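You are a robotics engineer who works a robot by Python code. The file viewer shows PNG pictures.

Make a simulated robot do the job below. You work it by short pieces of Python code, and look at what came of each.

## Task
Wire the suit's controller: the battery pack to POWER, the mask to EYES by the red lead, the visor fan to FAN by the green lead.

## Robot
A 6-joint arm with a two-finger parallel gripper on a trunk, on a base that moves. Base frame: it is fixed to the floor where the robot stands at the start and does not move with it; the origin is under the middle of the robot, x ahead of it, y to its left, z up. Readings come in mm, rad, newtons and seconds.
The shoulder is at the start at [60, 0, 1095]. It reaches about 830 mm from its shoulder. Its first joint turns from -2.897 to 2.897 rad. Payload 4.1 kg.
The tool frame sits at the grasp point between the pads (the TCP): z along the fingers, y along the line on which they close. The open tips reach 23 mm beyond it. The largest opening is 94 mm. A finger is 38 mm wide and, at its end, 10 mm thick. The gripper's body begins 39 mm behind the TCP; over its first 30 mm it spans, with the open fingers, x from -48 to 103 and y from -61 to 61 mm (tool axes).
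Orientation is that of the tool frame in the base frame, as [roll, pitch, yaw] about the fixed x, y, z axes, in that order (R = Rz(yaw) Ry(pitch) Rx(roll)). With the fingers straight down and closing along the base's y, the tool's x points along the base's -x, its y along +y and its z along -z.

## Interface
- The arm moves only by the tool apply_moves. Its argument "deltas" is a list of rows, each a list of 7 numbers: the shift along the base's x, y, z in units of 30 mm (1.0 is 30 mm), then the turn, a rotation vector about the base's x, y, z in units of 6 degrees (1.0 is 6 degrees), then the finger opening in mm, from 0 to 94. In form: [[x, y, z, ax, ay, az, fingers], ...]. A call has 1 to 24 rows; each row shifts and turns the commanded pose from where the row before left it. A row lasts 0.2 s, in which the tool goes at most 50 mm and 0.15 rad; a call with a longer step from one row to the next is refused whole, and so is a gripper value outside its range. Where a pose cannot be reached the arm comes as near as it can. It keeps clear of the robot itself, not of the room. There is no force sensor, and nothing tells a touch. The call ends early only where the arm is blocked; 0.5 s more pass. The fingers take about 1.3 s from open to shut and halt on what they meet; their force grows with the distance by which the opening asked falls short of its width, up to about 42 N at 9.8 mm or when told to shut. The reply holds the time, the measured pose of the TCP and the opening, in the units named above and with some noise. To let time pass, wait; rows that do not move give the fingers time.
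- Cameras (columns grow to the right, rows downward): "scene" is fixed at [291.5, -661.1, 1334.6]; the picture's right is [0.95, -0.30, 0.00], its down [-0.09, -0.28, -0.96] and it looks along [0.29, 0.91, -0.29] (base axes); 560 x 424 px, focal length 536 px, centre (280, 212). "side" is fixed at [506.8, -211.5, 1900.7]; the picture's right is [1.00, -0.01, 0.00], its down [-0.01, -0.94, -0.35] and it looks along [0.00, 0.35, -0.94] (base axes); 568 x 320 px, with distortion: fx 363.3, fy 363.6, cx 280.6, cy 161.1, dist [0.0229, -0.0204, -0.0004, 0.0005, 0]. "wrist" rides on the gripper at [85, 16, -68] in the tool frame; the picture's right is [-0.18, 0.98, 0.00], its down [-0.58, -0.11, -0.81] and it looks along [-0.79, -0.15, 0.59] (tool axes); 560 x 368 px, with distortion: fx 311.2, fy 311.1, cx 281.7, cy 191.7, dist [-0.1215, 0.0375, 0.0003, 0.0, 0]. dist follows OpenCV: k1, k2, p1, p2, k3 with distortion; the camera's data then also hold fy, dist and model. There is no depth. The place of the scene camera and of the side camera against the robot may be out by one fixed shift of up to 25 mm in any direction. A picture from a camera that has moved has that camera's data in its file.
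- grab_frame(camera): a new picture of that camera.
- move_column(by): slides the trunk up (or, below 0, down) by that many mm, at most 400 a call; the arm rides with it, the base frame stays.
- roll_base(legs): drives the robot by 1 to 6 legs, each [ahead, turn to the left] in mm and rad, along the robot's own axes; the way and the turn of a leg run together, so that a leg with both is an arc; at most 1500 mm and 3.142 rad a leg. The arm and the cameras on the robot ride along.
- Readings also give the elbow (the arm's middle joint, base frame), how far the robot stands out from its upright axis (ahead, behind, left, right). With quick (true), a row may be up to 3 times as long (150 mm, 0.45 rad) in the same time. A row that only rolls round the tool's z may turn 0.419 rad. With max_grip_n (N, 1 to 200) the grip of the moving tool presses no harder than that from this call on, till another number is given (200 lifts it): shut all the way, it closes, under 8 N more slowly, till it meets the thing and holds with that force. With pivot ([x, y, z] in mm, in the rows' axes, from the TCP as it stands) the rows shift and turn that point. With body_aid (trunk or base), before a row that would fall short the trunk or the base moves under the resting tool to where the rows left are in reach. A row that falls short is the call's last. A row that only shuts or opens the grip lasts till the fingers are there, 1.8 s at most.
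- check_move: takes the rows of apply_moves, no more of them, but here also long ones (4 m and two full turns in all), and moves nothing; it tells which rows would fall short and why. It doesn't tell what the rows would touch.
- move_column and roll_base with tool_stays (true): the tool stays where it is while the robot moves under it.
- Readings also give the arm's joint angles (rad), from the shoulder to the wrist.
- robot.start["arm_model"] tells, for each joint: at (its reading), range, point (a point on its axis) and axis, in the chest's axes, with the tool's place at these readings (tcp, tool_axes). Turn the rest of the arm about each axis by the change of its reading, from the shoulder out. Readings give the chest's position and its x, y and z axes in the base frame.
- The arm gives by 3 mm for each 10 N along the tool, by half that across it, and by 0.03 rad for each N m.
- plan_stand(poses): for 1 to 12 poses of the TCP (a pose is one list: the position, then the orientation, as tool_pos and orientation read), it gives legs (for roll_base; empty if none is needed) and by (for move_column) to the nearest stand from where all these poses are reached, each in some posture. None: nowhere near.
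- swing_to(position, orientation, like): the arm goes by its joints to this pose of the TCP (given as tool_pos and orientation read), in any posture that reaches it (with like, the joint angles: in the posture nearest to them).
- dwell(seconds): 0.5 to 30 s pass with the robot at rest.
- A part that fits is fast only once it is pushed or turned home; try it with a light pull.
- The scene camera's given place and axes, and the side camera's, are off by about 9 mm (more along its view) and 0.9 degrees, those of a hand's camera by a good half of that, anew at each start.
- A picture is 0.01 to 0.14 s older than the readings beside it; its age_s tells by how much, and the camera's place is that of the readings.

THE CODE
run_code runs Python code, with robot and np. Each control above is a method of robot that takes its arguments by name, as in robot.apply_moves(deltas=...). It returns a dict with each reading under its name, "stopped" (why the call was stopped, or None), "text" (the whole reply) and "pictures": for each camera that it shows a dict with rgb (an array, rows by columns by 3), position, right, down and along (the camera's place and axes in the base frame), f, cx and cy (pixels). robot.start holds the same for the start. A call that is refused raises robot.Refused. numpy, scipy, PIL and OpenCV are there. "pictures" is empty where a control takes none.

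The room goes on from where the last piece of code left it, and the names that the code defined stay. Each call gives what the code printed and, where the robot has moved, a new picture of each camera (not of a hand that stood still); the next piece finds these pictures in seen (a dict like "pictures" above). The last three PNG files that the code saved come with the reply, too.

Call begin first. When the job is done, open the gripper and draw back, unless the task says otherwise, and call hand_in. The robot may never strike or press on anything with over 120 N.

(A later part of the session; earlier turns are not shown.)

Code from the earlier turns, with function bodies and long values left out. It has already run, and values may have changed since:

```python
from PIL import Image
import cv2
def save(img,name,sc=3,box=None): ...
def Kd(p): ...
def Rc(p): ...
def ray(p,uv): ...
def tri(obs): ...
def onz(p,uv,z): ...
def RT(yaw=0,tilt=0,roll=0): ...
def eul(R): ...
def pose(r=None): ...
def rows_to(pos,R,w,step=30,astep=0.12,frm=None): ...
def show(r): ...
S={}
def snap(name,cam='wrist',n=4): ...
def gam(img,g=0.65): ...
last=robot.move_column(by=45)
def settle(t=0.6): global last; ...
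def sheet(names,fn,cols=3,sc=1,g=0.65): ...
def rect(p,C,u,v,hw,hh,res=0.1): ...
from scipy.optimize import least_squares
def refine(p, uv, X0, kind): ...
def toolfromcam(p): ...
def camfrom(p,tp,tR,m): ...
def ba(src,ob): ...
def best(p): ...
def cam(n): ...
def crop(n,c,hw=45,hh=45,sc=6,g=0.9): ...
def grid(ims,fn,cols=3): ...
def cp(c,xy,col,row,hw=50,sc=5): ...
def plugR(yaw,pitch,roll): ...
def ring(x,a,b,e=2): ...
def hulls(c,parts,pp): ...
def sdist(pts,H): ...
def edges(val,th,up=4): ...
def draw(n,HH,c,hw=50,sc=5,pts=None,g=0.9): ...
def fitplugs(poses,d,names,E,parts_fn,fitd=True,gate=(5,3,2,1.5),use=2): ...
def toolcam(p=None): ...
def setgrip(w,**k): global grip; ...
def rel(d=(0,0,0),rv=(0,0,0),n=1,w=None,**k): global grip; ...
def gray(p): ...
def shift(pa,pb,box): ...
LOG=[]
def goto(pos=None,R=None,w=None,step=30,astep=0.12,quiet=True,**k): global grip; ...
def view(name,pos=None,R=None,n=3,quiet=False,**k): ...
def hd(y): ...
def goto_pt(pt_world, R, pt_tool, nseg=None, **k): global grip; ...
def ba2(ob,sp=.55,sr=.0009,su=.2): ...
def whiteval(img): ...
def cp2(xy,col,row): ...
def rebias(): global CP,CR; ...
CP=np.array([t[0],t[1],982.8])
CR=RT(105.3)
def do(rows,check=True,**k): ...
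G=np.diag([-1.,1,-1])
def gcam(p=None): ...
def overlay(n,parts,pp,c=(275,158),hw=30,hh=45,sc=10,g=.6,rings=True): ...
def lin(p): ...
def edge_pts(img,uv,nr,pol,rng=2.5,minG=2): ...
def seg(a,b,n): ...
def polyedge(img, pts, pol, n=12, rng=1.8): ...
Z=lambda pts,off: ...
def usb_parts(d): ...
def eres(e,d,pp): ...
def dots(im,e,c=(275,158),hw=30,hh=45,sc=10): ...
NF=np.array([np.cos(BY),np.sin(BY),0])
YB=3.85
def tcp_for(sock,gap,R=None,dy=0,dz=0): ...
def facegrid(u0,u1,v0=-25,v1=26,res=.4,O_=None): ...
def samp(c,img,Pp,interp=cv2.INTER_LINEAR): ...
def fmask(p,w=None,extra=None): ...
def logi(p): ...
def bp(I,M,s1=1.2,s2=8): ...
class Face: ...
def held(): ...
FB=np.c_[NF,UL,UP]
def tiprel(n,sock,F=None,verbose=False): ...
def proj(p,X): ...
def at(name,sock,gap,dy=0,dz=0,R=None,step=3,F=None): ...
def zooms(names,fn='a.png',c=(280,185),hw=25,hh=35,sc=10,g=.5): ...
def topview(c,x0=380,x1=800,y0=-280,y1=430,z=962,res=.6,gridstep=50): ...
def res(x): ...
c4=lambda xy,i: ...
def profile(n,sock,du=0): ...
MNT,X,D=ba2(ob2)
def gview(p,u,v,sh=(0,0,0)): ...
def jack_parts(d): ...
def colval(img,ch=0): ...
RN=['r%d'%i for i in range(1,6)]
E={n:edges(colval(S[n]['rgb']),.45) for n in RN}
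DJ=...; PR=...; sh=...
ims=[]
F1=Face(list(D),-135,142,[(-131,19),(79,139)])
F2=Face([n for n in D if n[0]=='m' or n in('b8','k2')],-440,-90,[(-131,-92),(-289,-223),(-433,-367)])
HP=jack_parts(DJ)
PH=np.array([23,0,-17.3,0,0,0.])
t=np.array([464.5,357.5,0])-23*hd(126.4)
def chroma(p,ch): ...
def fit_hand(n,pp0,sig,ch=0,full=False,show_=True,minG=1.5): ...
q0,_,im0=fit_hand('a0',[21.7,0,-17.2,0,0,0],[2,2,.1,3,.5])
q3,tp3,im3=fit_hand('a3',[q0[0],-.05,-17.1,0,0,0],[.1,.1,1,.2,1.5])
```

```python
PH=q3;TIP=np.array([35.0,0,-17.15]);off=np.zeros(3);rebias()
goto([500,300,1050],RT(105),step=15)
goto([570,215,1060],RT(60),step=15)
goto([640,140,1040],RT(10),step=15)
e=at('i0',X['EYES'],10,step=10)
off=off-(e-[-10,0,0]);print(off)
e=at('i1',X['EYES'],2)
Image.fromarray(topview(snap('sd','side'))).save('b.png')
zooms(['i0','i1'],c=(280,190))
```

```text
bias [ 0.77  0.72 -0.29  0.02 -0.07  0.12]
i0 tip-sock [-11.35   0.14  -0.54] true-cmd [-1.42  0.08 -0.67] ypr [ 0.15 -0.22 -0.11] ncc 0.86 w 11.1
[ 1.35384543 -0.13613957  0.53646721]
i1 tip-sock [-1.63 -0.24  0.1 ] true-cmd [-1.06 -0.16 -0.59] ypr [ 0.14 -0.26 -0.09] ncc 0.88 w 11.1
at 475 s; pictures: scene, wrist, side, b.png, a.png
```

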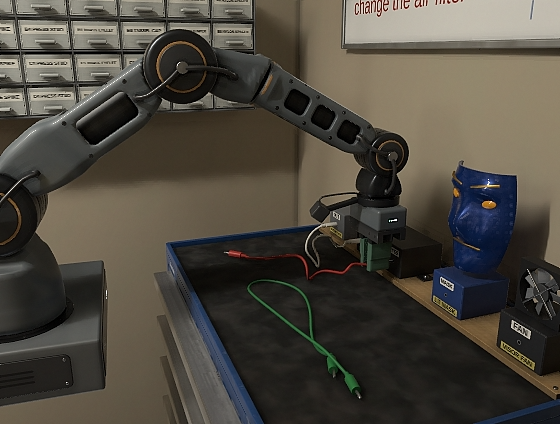

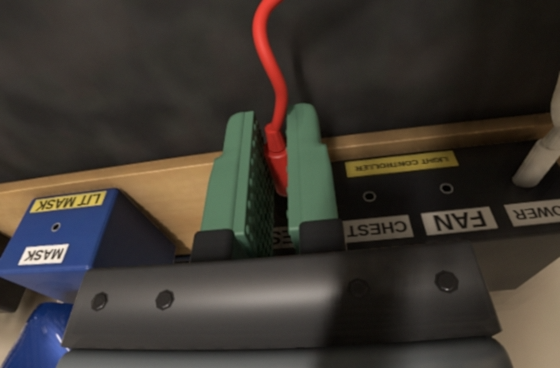

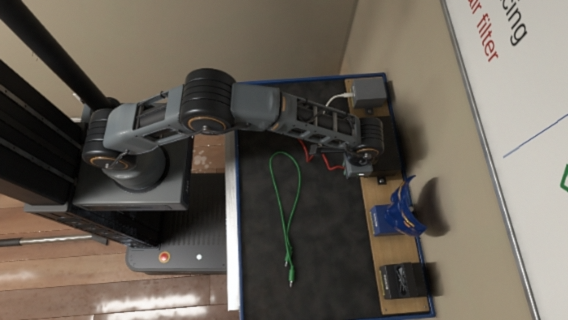

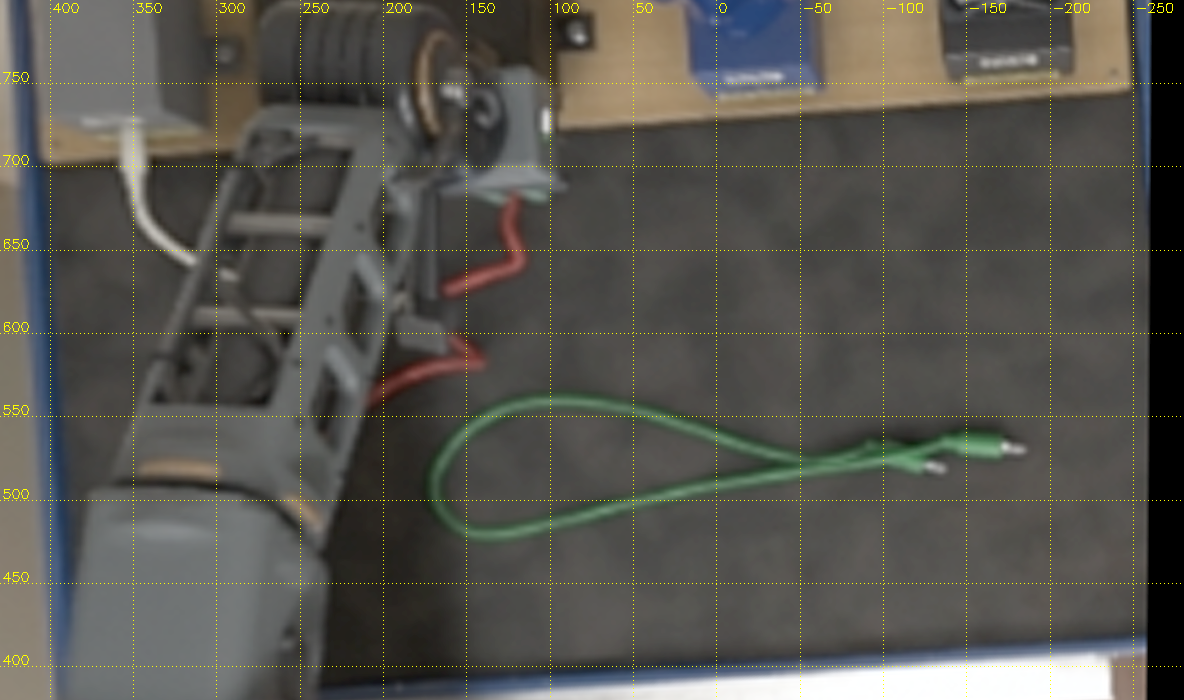

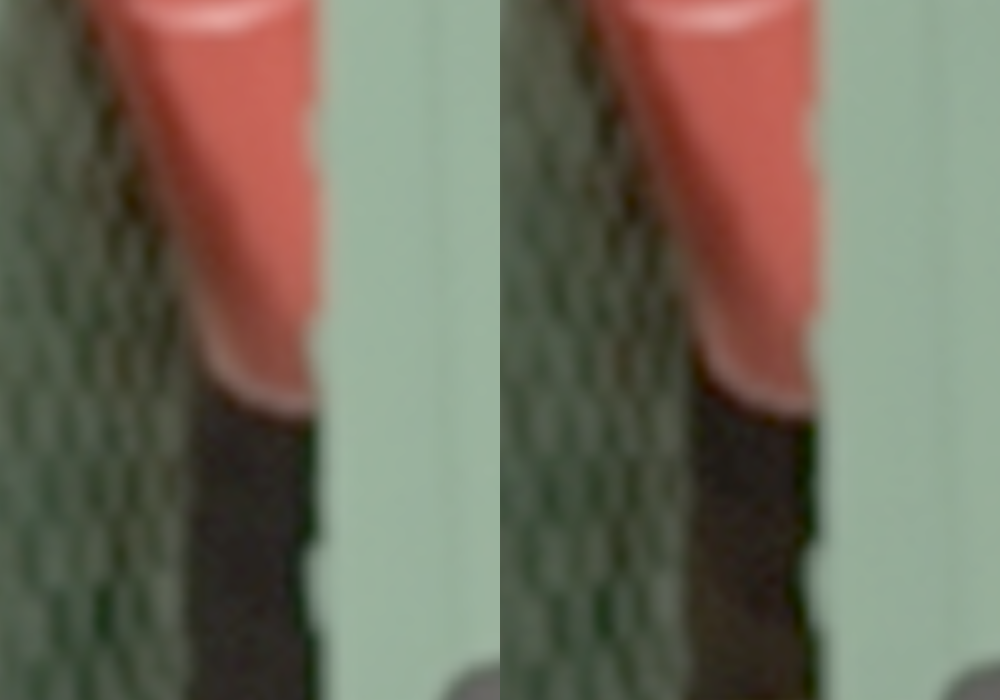

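```python
off=off+[-.3,.2,-.05]
for k,g in enumerate((-1.5,-4,-6,-8,-10)):
    e=at('i%d'%(k+2),X['EYES'],g)
    if -g-e[0]>2.2: print('resists');break
```

```text
i2 tip-sock [ 2.35  0.11 -0.  ] true-cmd [-0.28 -0.07 -0.64] ypr [ 0.22 -0.25 -0.08] ncc 0.88 w 11.1
i3 tip-sock [3.96 0.1  0.06] true-cmd [-1.1   0.11 -0.44] ypr [-0.07 -0.03 -0.1 ] ncc 0.88 w 11.1
i4 tip-sock [6.27 0.07 0.14] true-cmd [-0.8   0.15 -0.38] ypr [-0.18 -0.05 -0.13] ncc 0.89 w 11.1
i5 tip-sock [7.47 0.1  0.03] true-cmd [-1.58  0.04 -0.45] ypr [ 0.    0.   -0.04] ncc 0.89 w 11.1
i6 tip-sock [8.54 0.09 0.06] true-cmd [-2.49  0.11 -0.37] ypr [-0.1   0.09 -0.08] ncc 0.89 w 11.1
at 483 s; pictures: scene, wrist, side
```

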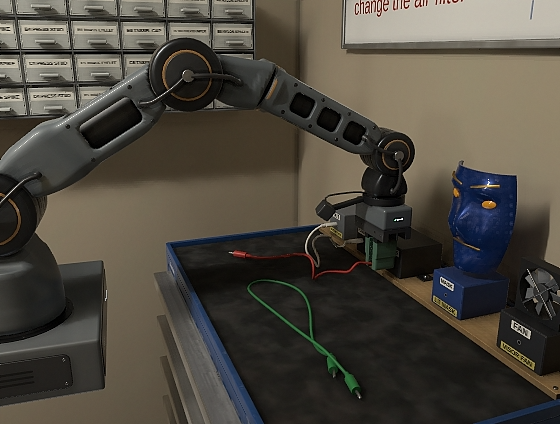

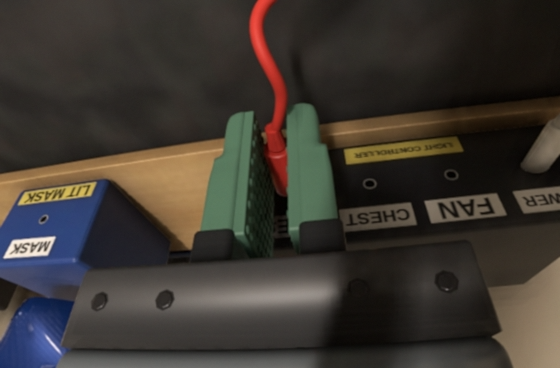

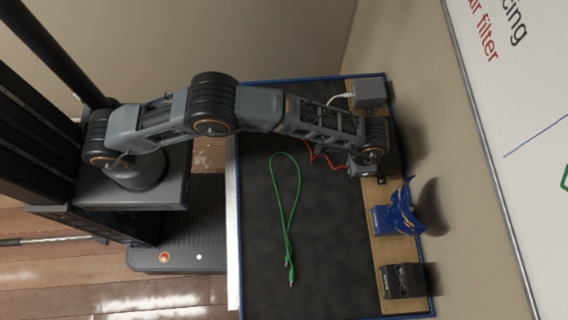

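```python
e=at('i7',X['EYES'],-11.5)
d=e[0]
e=at('i8',X['EYES'],-d)
e=at('i9',X['EYES'],-d+1.2)
```

```text
i7 tip-sock [9.03 0.04 0.1 ] true-cmd [-3.48 -0.05 -0.29] ypr [0.04 0.15 0.  ] ncc 0.9 w 11.1
i8 tip-sock [9.11 0.07 0.04] true-cmd [-0.98  0.02 -0.45] ypr [-0.01 -0.01 -0.01] ncc 0.9 w 11.1
i9 tip-sock [9.13 0.06 0.06] true-cmd [ 0.19 -0.04 -0.54] ypr [ 0.06 -0.2  -0.  ] ncc 0.9 w 11.1
at 486 s; pictures: scene, wrist, side
```

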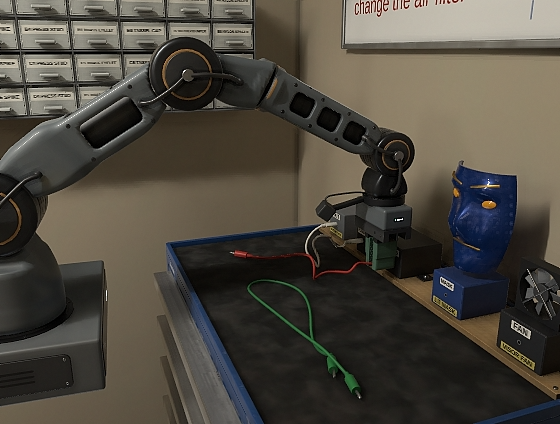

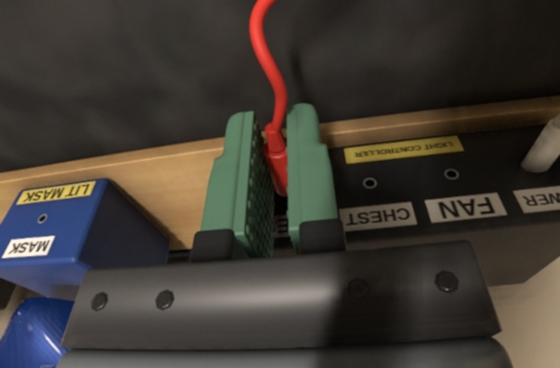

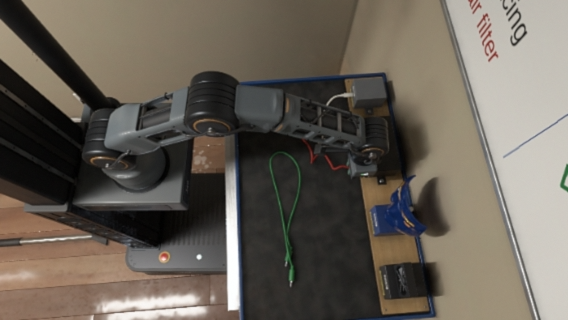

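```python
e=at('i10',X['EYES'],-9.2)
setgrip(24);view('rel',n=6)
F1.locate(S['rel'],held())
def world_plug(n,pp):
    t,R=S[n]['fit'];Rg=R@G;return t+Rg@pp[:3],Rg@plugR(*pp[3:])[:,0]
qr,tr,imr=fit_hand('rel',PH,[.15,1,1,2,2]);fw,aw=world_plug('rel',qr);print((fw-X['EYES'])@FB,aw@FB)
TH_=22
FT=np.array([23.3,0,-20.4]);Rt=RT(YB,TH_)
front=X['EYES']-(14.2-9.1)*NF
goto_pt(front+off@FB.T,Rt,G@FT,step=3,astep=.06)
view('t0',n=6)
PHt=np.r_[FT,0,-TH_,0]
grid([imr,overlay('t0',HP,PHt,c=(275,165),hh=50)],'a.png',2)
```

```text
i10 tip-sock [9.06 0.04 0.11] true-cmd [-1.22 -0.01 -0.44] ypr [-0.01 -0.11 -0.04] ncc 0.9 w 11.1
rel cmd [ 709.1  120.  1013.3] err [-0.51 -0.98 -0.66 -0.04 -0.13 -0.04] w 23.8
rel [ 20.72  -0.02 -17.8    0.26  -0.35   0.  ] tip [ 34.72   0.04 -17.89] 90 17
[-4.2578065  -0.29512638 -0.59094653] [ 0.99998313  0.003968   -0.00424119]
t0 cmd [ 700.6  119.5 1006.3] err [-0.47 -0.66 -0.68  0.09 -0.27  0.  ] w 23.8
at 490 s; pictures: scene, wrist, side, a.png
```

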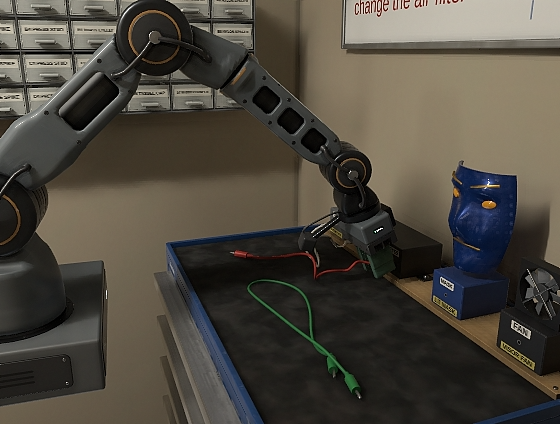

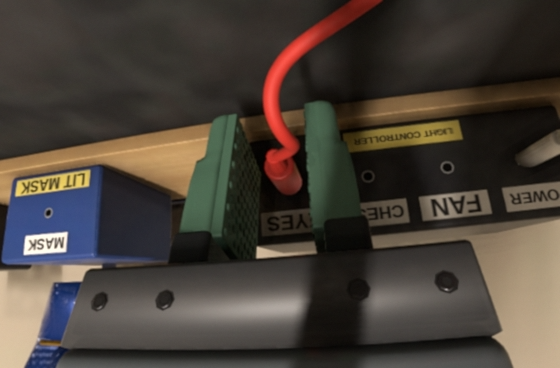

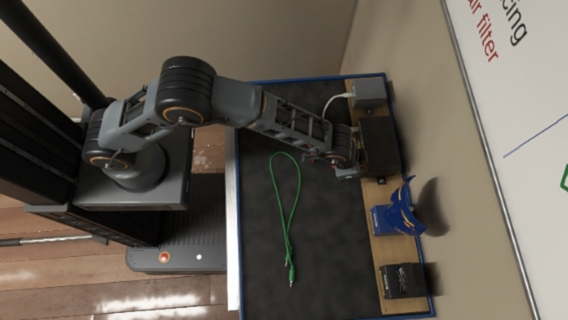

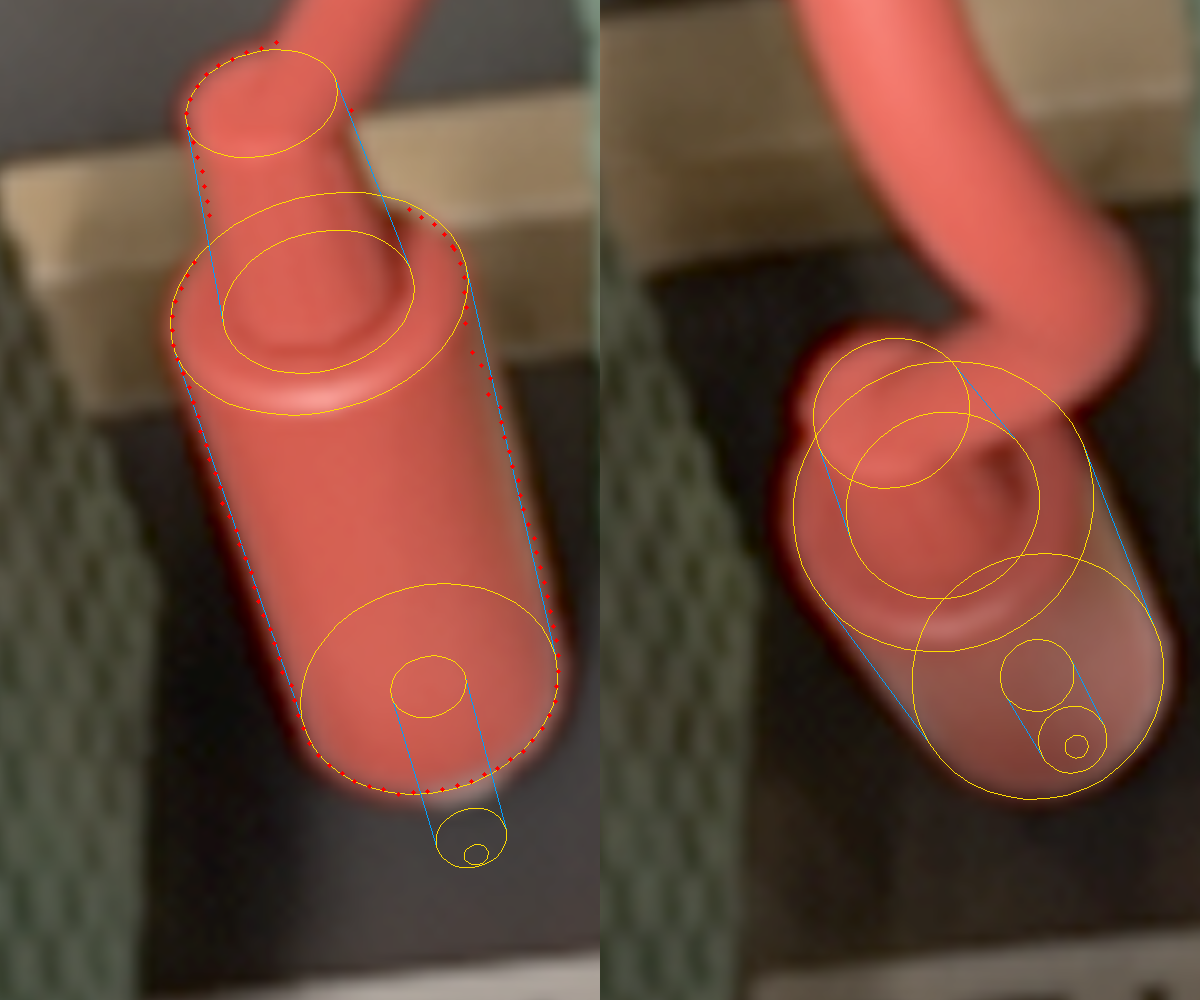

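```python
setgrip(0,max_grip_n=30);view('t1',n=6)
PH=PHt.copy()
t_,R_=F1.locate(S['t1'],held(),True)
TIP=(R_@G).T@(X['EYES']+9.1*NF-t_);AX=(R_@G).T@NF;print(TIP,AX,np.degrees(np.arcsin(AX[2])))
PH=np.r_[TIP-14.2*AX,0,np.degrees(np.arcsin(AX[2])),0]
off=-(t_-CP)@FB
for g in(-6,-3,3,12):
    e=at('o%d'%g,X['EYES'],g,R=Rt)
grid([overlay(n,HP,PH,c=(275,165),hh=50) for n in('t1','o12')],'a.png',2)
```

```text
t1 cmd [ 700.6  119.5 1006.3] err [-1.23  0.27 -1.    0.06 -0.23  0.01] w 10.5
corr [ 0.47 -0.25  0.35  0.01  0.01 -0.02] ncc 0.9 sd [0.12 0.05 0.04]
[ 36.14910023  -0.14020035 -25.60605397] [ 0.92565147 -0.00001826 -0.37837726] -22.233202300832534
o-6 tip-sock [ 7.55 -0.03  0.05] true-cmd [ 0.76  0.01 -0.73] ypr [  0.02 -22.18   0.02] ncc 0.9 w 10.5
o-3 tip-sock [ 3.15 -0.09  0.02] true-cmd [-0.6  -0.17 -0.59] ypr [  0.13 -21.94   0.1 ] ncc 0.9 w 10.5
o3 tip-sock [-2.7  -0.43  0.64] true-cmd [-0.49 -0.37 -0.13] ypr [ -0.02 -22.17   0.05] ncc 0.9 w 10.5
o12 tip-sock [-11.58  -0.21  -0.06] true-cmd [-0.38 -0.12 -0.85] ypr [ -0.08 -22.18   0.07] ncc 0.9 w 10.5
at 498 s; pictures: scene, wrist, side, a.png
```

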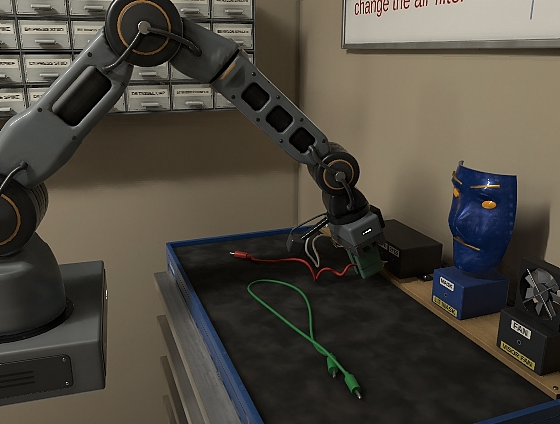

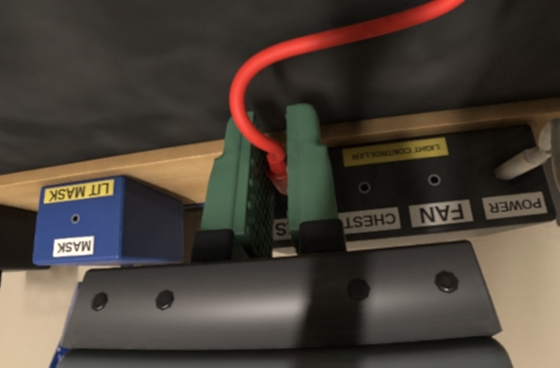

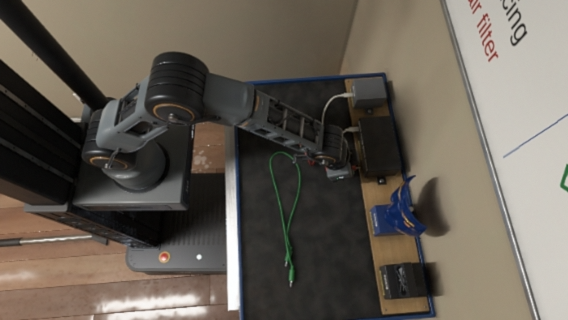

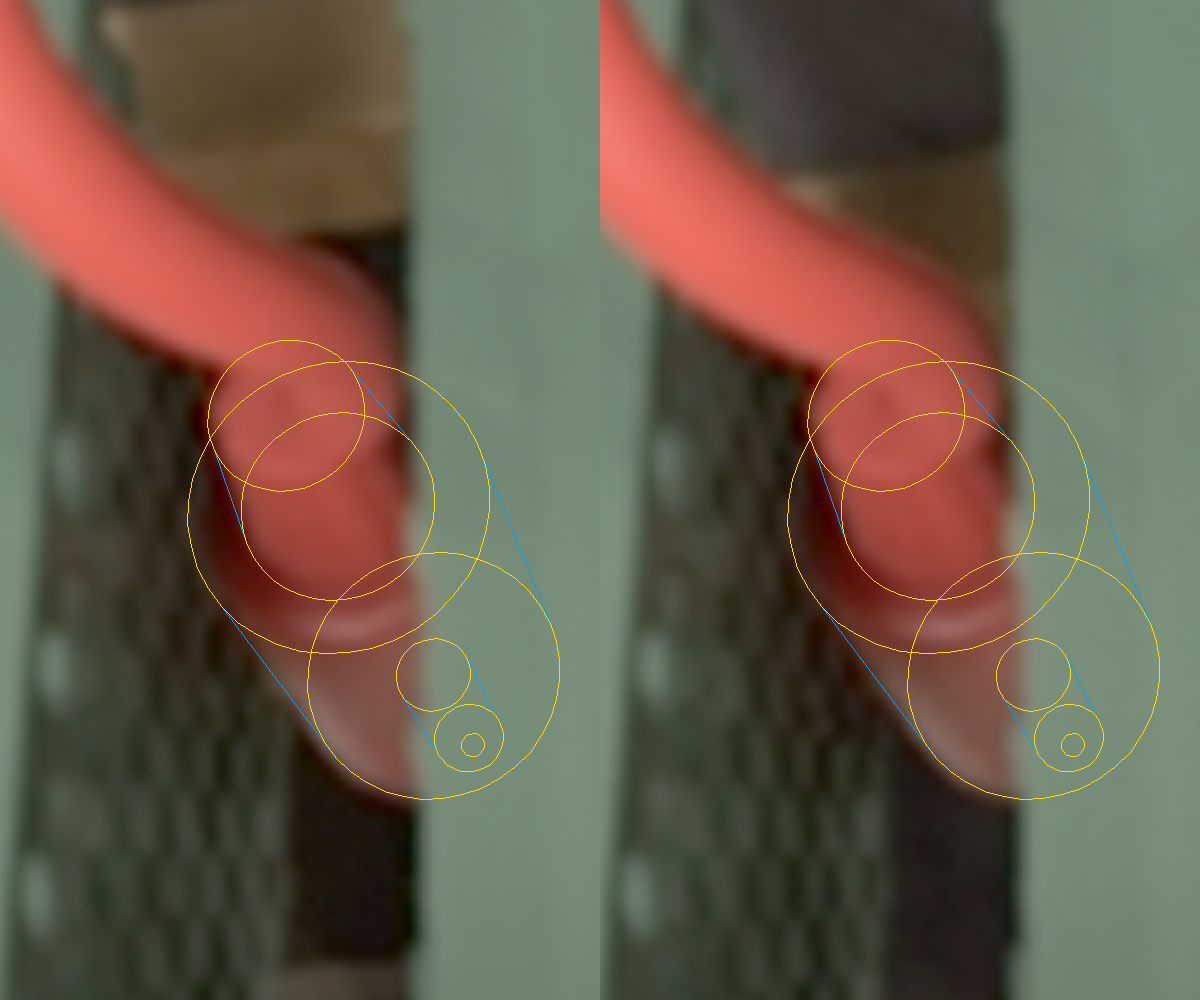

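```python
F2=Face(list(D),-440,-20,[(-131,-22),(-289,-223),(-433,-367)],res=.35)
goto(tcp_for(X['EYES'],25,Rt,0,6),Rt,step=10)
goto(tcp_for(X['MASK'],25,Rt,0,6),Rt,step=12)
off=np.array([.5,.1,.6])
e=at('i0',X['MASK'],10,R=Rt,step=6,F=F2);print(S['i0']['sd'])
off=off-(e-[-10,0,0]);print(off)
e=at('i1',X['MASK'],2,R=Rt,F=F2)
grid([overlay(n,HP,PH,c=(275,165),hh=50) for n in('i0','i1')],'a.png',2)
```

```text
i0 tip-sock [-9.54 -0.05  0.82] true-cmd [-0.08 -0.16  0.05] ypr [ -0.04 -22.23   0.08] ncc 0.97 w 10.5
[0.10233112 0.09733436 0.07507114]
[ 0.04146997  0.15335176 -0.21703119]
i1 tip-sock [-2.64 -0.49 -0.23] true-cmd [-0.72 -0.67 -0.18] ypr [ -0.02 -22.22   0.08] ncc 0.97 w 10.5
at 505 s; pictures: scene, wrist, side, a.png
```

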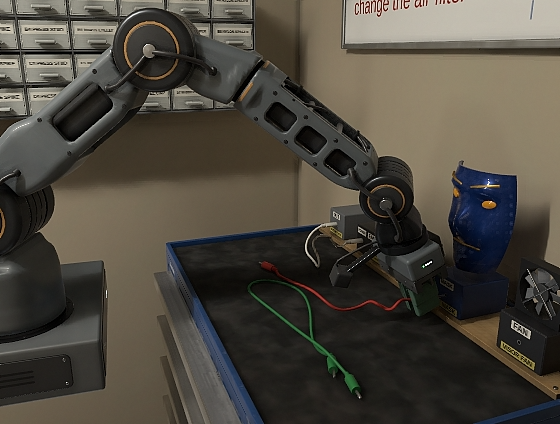

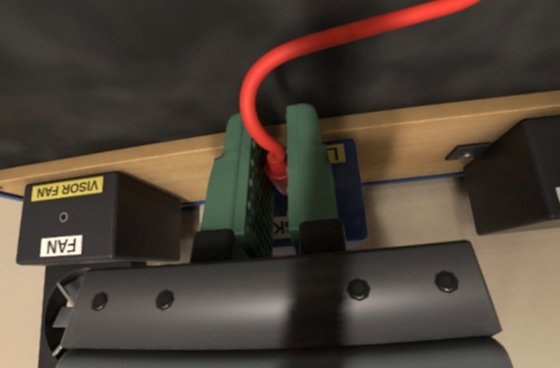

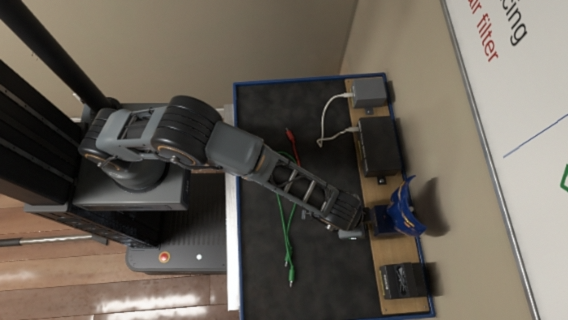

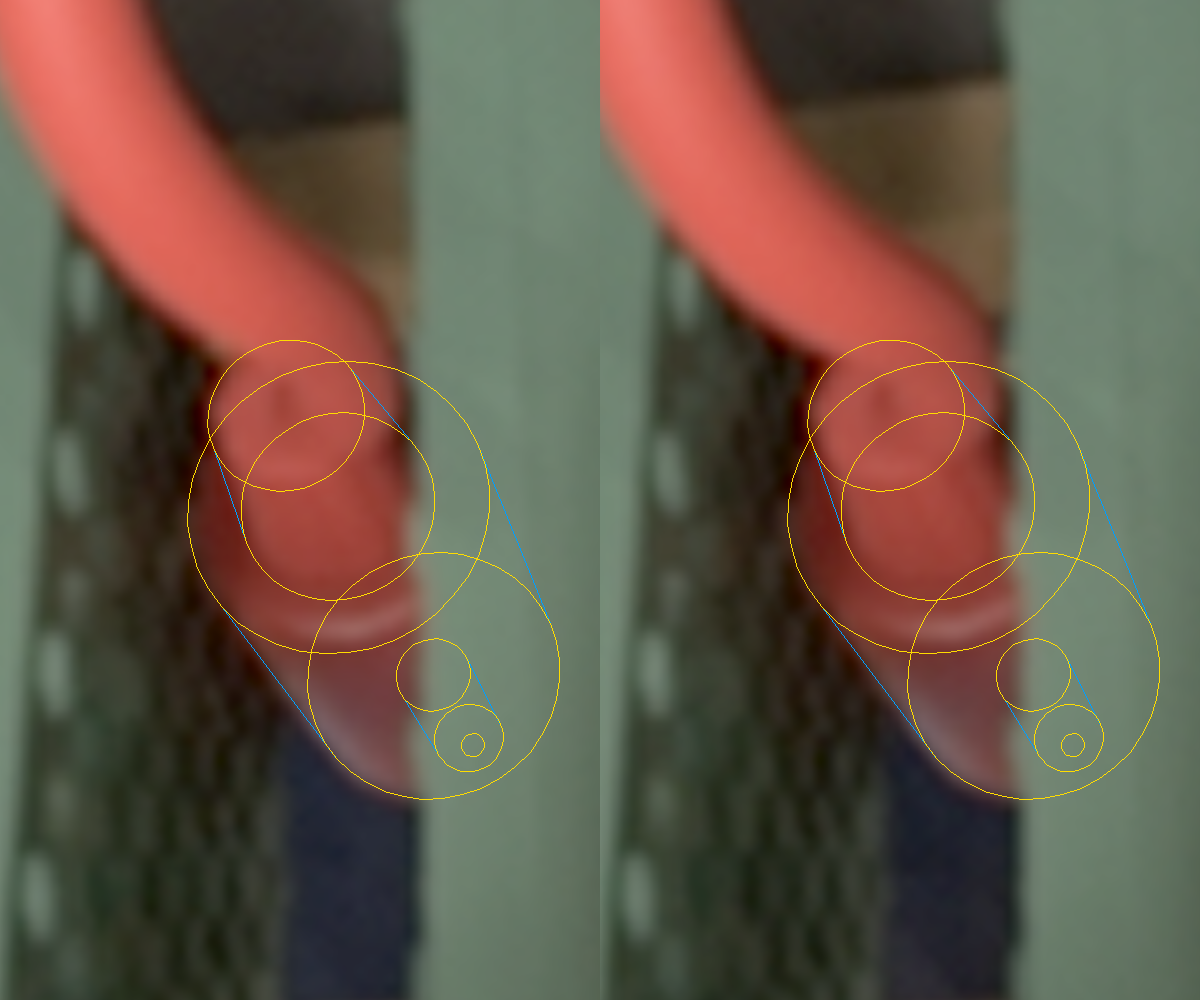

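```python
off=off+[.4,.3,.2]
def push(sock,gs,R=None,F=None,pre='p'):
    for k,g in enumerate(gs):
        e=at('%s%d'%(pre,k),sock,g,R=R,F=F)
        if (-g-e[0]>2.2 and e[0]<4) or -g-e[0]>7: print('resists');break
    return e
e=push(X['MASK'],(-1.5,-4,-7,-10,-13,-15,-17),Rt,F2)
```

```text
p0 tip-sock [ 1.28 -0.34 -0.71] true-cmd [-0.7  -0.79 -0.86] ypr [ -0.03 -22.22   0.05] ncc 0.97 w 10.5
p1 tip-sock [ 3.66 -0.06 -0.03] true-cmd [-0.83 -0.5  -0.23] ypr [ -0.03 -22.28   0.03] ncc 0.97 w 10.5
p2 tip-sock [ 5.14 -0.04  0.03] true-cmd [-2.32 -0.46 -0.02] ypr [ -0.08 -22.08   0.06] ncc 0.97 w 10.5
p3 tip-sock [ 8.15 -0.01  0.02] true-cmd [-2.3  -0.44 -0.02] ypr [ -0.07 -22.07   0.06] ncc 0.97 w 10.5
p4 tip-sock [ 9.34  0.   -0.  ] true-cmd [-4.09 -0.38  0.04] ypr [ -0.15 -21.96   0.1 ] ncc 0.96 w 10.5
p5 tip-sock [10.29  0.01  0.12] true-cmd [-5.14 -0.41  0.2 ] ypr [ -0.15 -21.91   0.2 ] ncc 0.96 w 10.5
p6 tip-sock [13.64 -0.04  0.16] true-cmd [-3.78 -0.55  0.26] ypr [ -0.04 -21.9    0.18] ncc 0.95 w 10.5
at 513 s; pictures: scene, wrist, side
```

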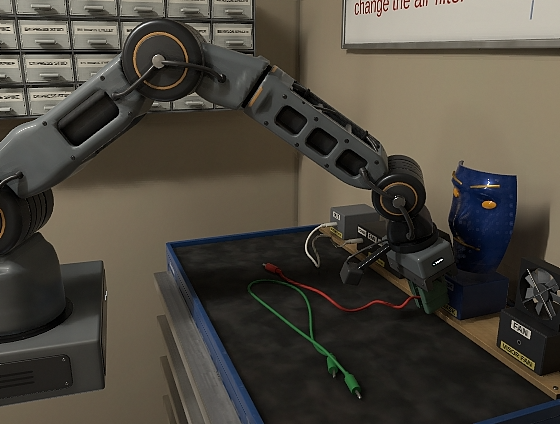

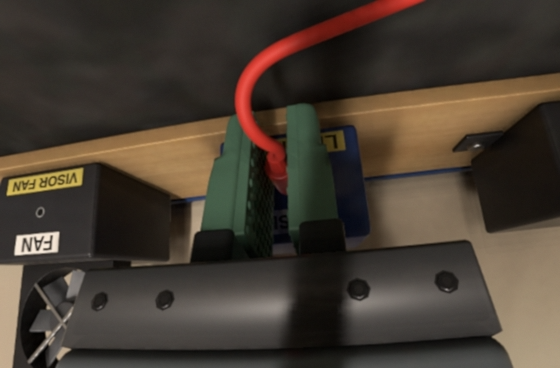

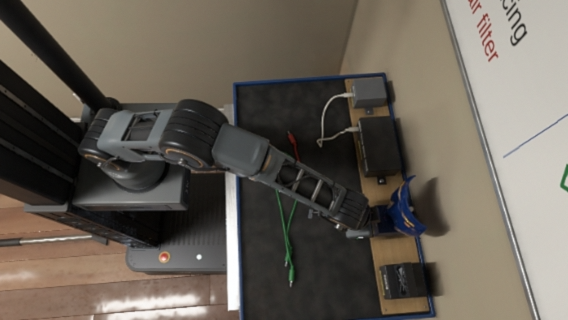

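```python
e=push(X['MASK'],(-19,-20.7),Rt,F2,'q')
d=e[0]
e=at('q2',X['MASK'],-d+1.8,R=Rt,F=F2);e=at('q3',X['MASK'],-d,R=Rt,F=F2)
grid([overlay(n,HP,PH,c=(275,165),hh=50) for n in('p6','q1','q3')],'a.png',3)
```

```text
q0 tip-sock [14.15 -0.04  0.13] true-cmd [-5.27 -0.55  0.23] ypr [ -0.05 -21.88   0.2 ] ncc 0.95 w 10.5
q1 tip-sock [14.15 -0.04 -0.04] true-cmd [-6.9  -0.57  0.33] ypr [ -0.02 -21.53   0.21] ncc 0.95 w 10.5
q2 tip-sock [14.08 -0.02  0.13] true-cmd [ 1.22 -0.38 -0.13] ypr [ -0.11 -22.36  -0.02] ncc 0.95 w 10.5
q3 tip-sock [14.14 -0.02  0.15] true-cmd [-0.49 -0.46 -0.02] ypr [ -0.07 -22.24   0.09] ncc 0.95 w 10.5
at 517 s; pictures: scene, wrist, side, a.png
```

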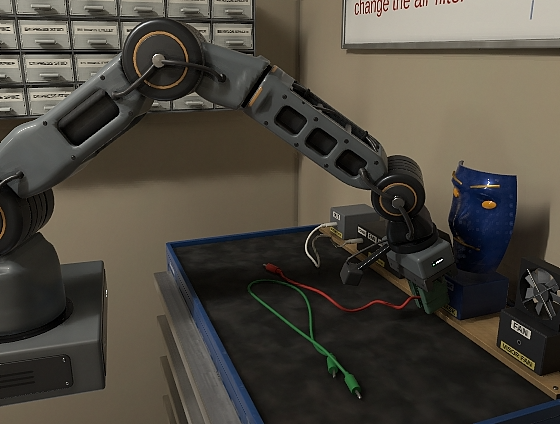

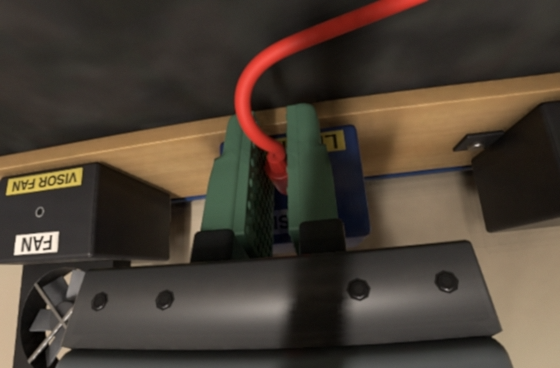

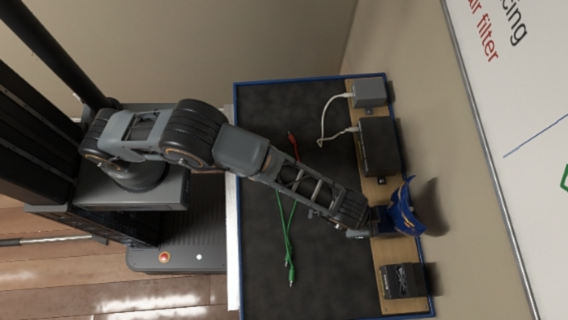

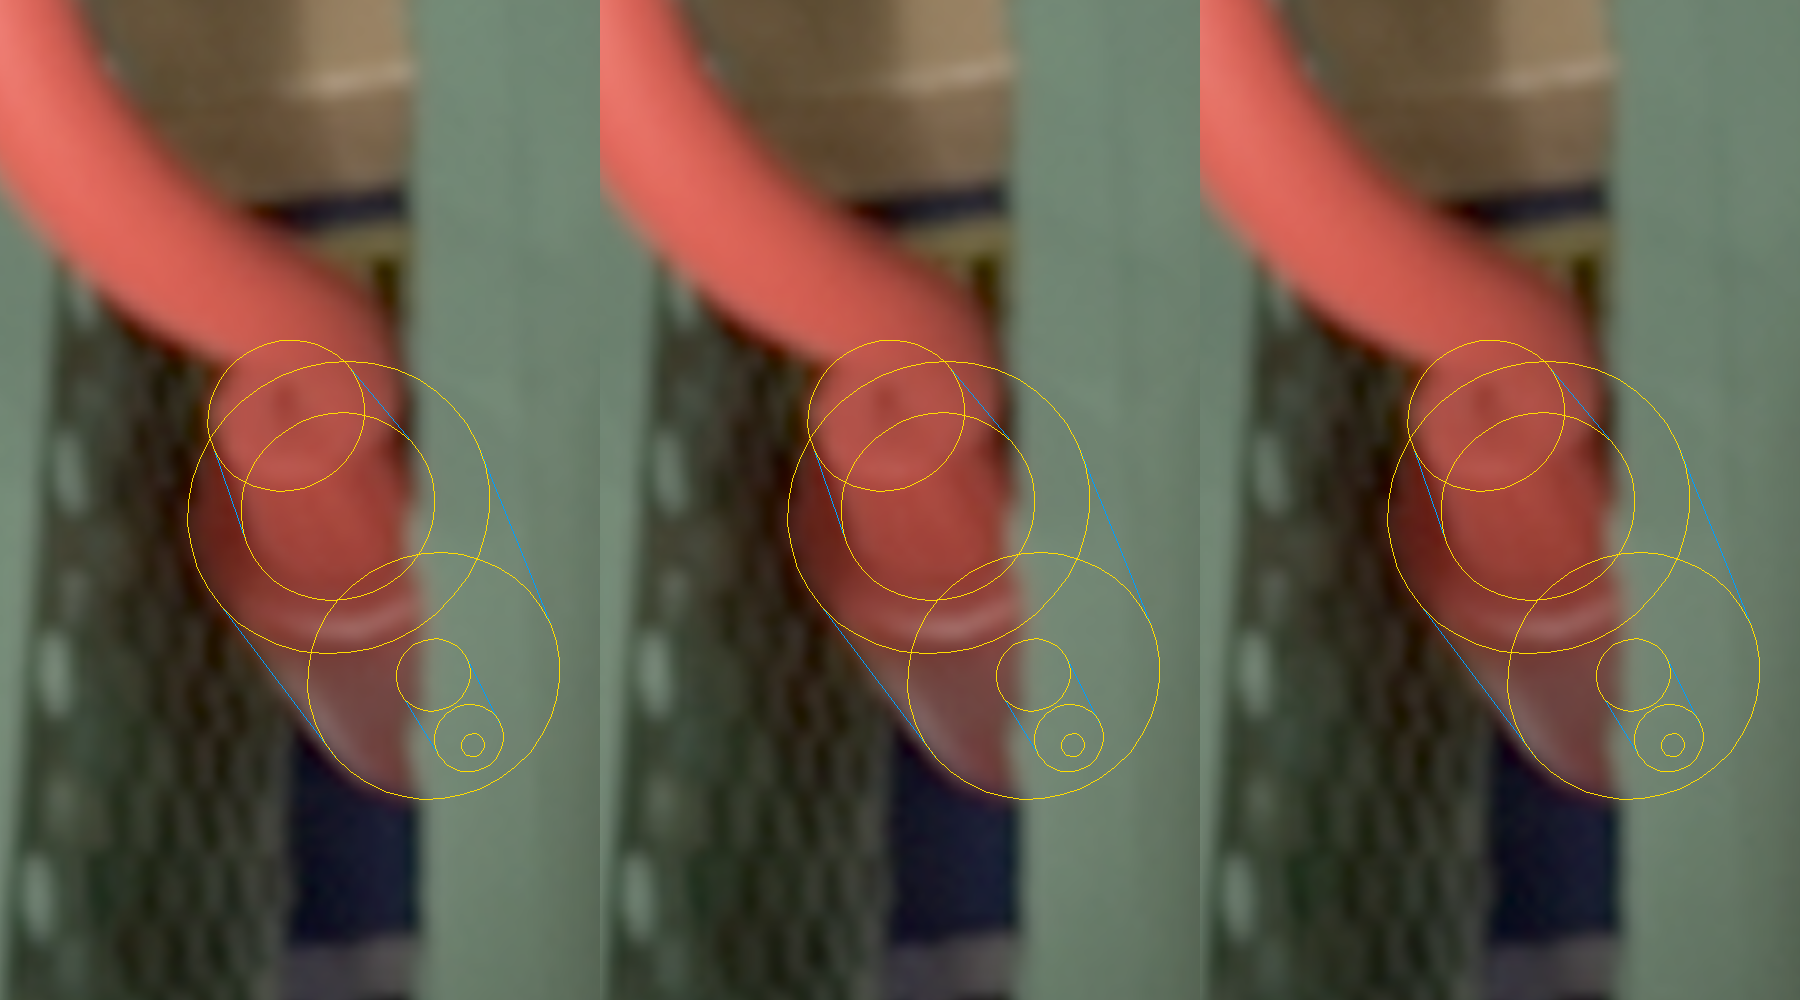

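```python
LOG.clear()
setgrip(26);view('rel2');goto(CP+CR@[0,0,-45.],step=10)
view('n1',[680,-150,1030],RT(4,22),w=94)
view('n2',[690,-165,1012],RT(4,22))
view('n3',[675,-150,1014],RT(-26,15))
view('n4',[670,-175,1014],RT(25,22))
view('n5',[660,-160,1060],RT(4,15))
goto([600,0,1080],RT(0))
Image.fromarray(topview(snap('sd','side'))).save('b.png')
view('r3',[545,200,1050],RT(0,-20))
sheet(['n1','n2','n3','n4','n5','r3'],'a.png')
```

```text
rel2 cmd [ 714.9  -23.2 1005.8] err [-0.5  -0.69 -0.64  0.11 -0.2  -0.05] w 25.7
n1 cmd [ 680. -150. 1030.] err [-0.74 -0.37 -0.65  0.19 -0.15 -0.04] w 93.7
n2 cmd [ 690. -165. 1012.] err [-0.59  0.53 -0.58  0.18 -0.13 -0.01] w 93.7
n3 cmd [ 675. -150. 1014.] err [-1.23 -0.54 -0.09  0.22 -0.13  0.05] w 93.7
n4 cmd [ 670. -175. 1014.] err [-0.66 -0.16  0.3   0.25 -0.2  -0.05] w 93.7
n5 cmd [ 660. -160. 1060.] err [ 0.06 -0.56  0.01 -0.08  0.03 -0.02] w 93.7
r3 cmd [ 545.  200. 1050.] err [-0.73  0.53 -0.22 -0.   -0.01  0.09] w 93.7
at 533 s; pictures: scene, wrist, side, b.png, a.png
```

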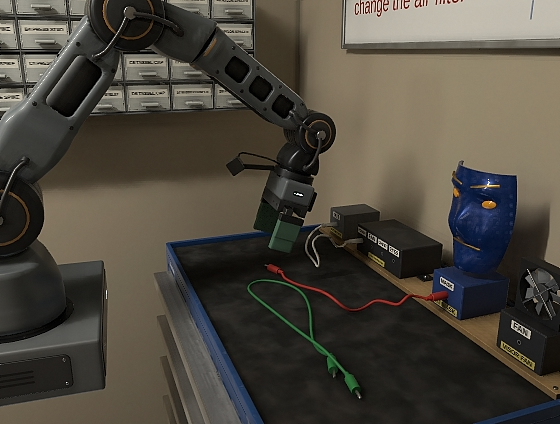

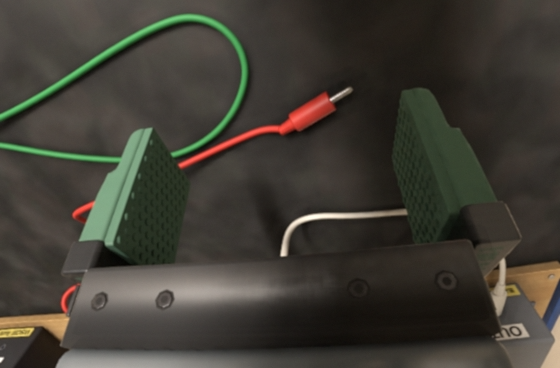

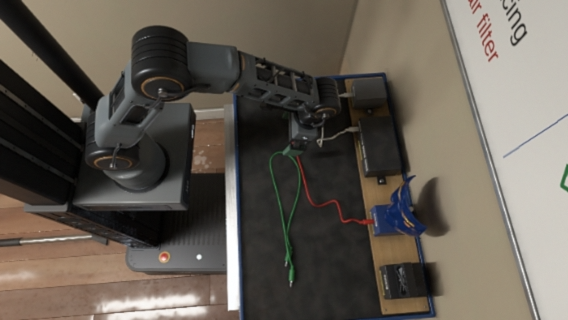

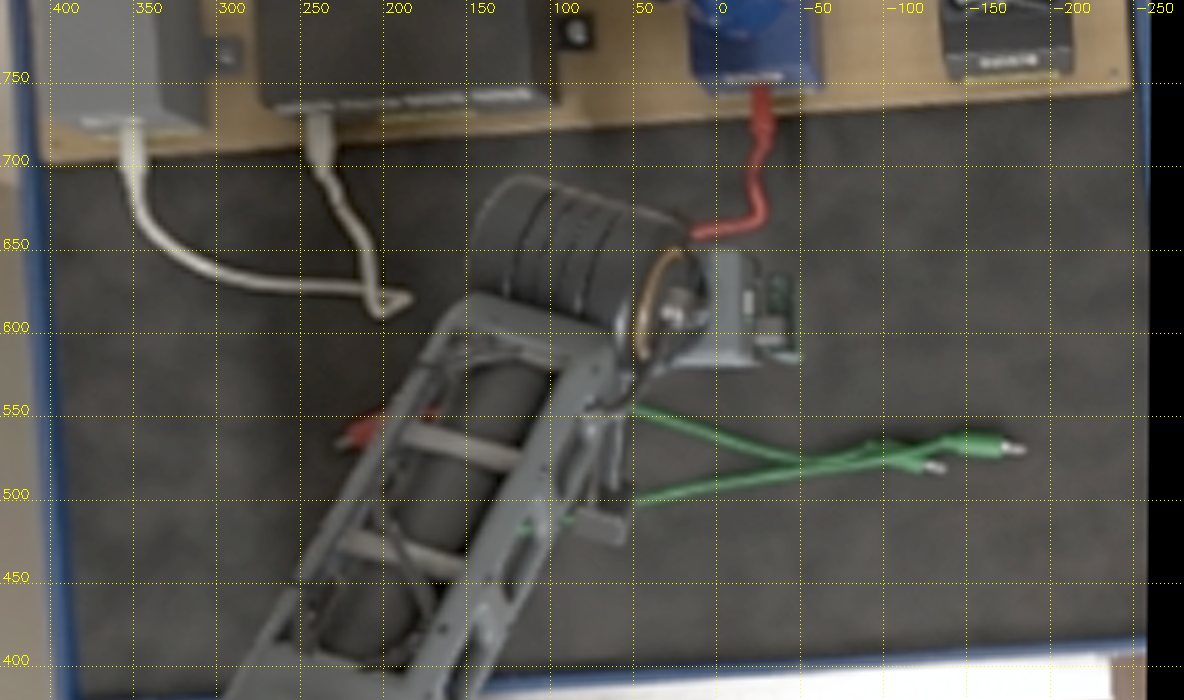

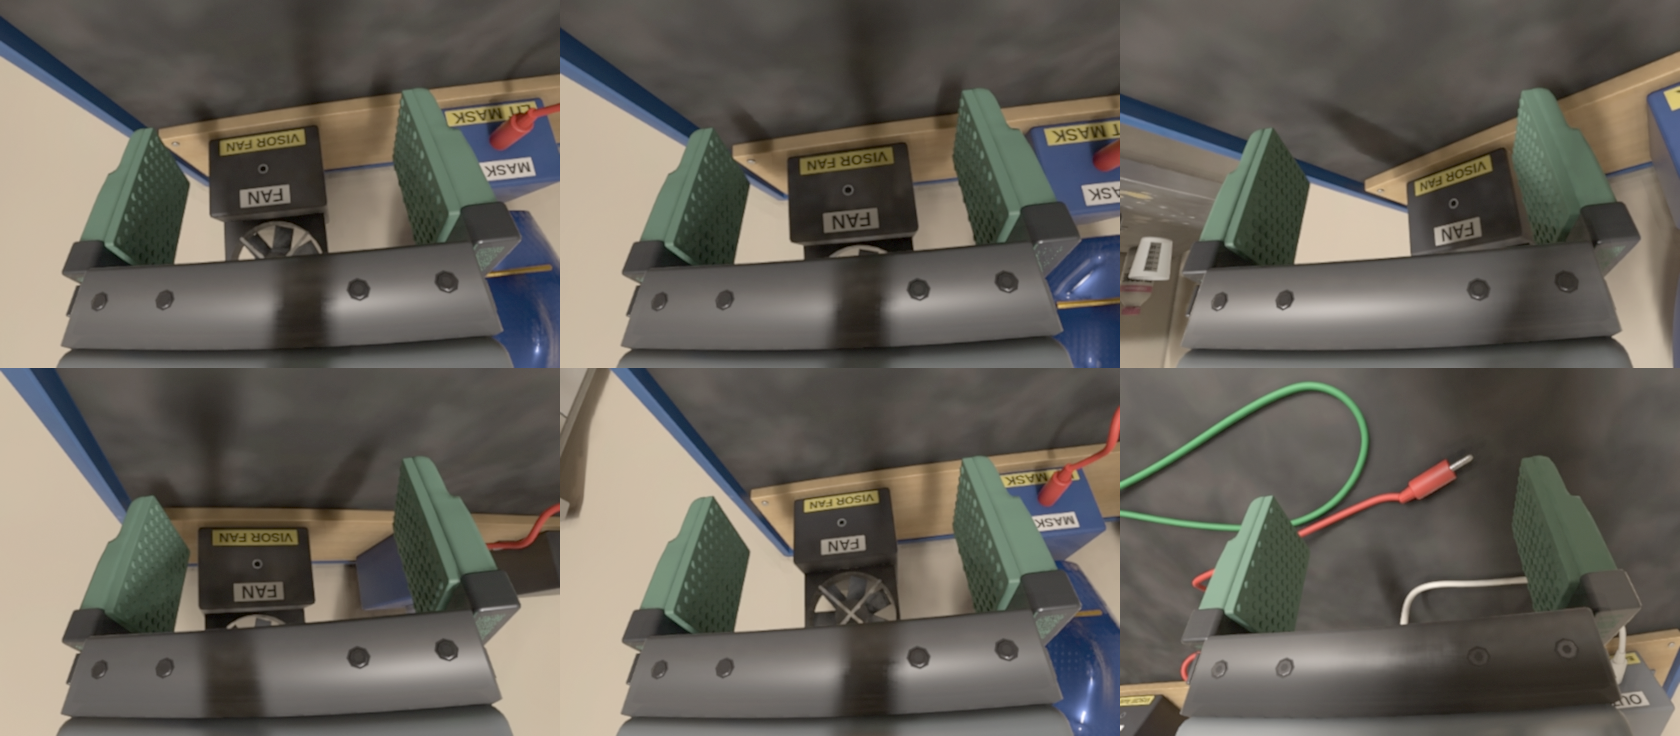

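```python
rebias()
def guess(n,uv_tail,uv_front,z=966):
    a,b=onz(cam(n),uv_tail,z),onz(cam(n),uv_front,z);return [*b,np.degrees(np.arctan2(*(b-a)[1::-1])),0,0]
g0=guess('r3',(283,129),(330,101));print(g0)
c=np.array(g0[:3])-10*hd(g0[3])
view('r2',[c[0]-5,c[1],1015],RT(g0[3]-90))
view('r4',[c[0]-5,c[1]+5,1020],RT(g0[3]-170))
goto(R=RT(g0[3]-90))
view('r1',[c[0],c[1]-10,1015],RT(g0[3]))
RN=['r1','r2','r3','r4']
def fitjack(RN,g0,ch):
    E={n:edges(colval(S[n]['rgb'],ch),.45) for n in RN}
    PR,_,sh=fitplugs([g0],DJ,RN,E,jack_parts,fitd=False,gate=(7,5,3,2,1.5))
    ims=[]
    for j,n in enumerate(RN):
        HH=[H+sh[j] for H in hulls(cam(n),jack_parts(DJ),PR[0])];ims.append(draw(n,HH,HH[0].mean(0)+(HH[2].mean(0)-HH[0].mean(0))*.2,60,3.5,g=.7))
    grid(ims,'a.png',4);return PR[0]
P2=fitjack(RN,g0,0)
```

```text
bias [-0.63 -0.18 -0.27  0.13 -0.11 -0.  ]
[np.float64(541.8755363387703), np.float64(225.51132816861104), np.float64(966.0), np.float64(114.12712690531865), 0, 0]
r2 cmd [ 541.   216.4 1015. ] err [ 0.28  0.05 -1.43 -0.1   0.02 -0.1 ] w 93.7
r4 cmd [ 541.   221.4 1020. ] err [ 0.55 -0.11 -1.36 -0.11  0.15 -0.21] w 93.7
r1 cmd [ 546.   206.4 1015. ] err [ 0.69 -0.1  -1.63 -0.   -0.09  0.02] w 93.7
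rms 0.31
[[541.1 226.  965.3 114.4  -0.   -4. ]] [25.61  5.97 10.53  3.83  2.85] [[0.3, 0.3], [-0.4, -0.6], [-0.5, 0.8], [-0.1, -1.0]]
at 545 s; pictures: scene, wrist, side, a.png
```

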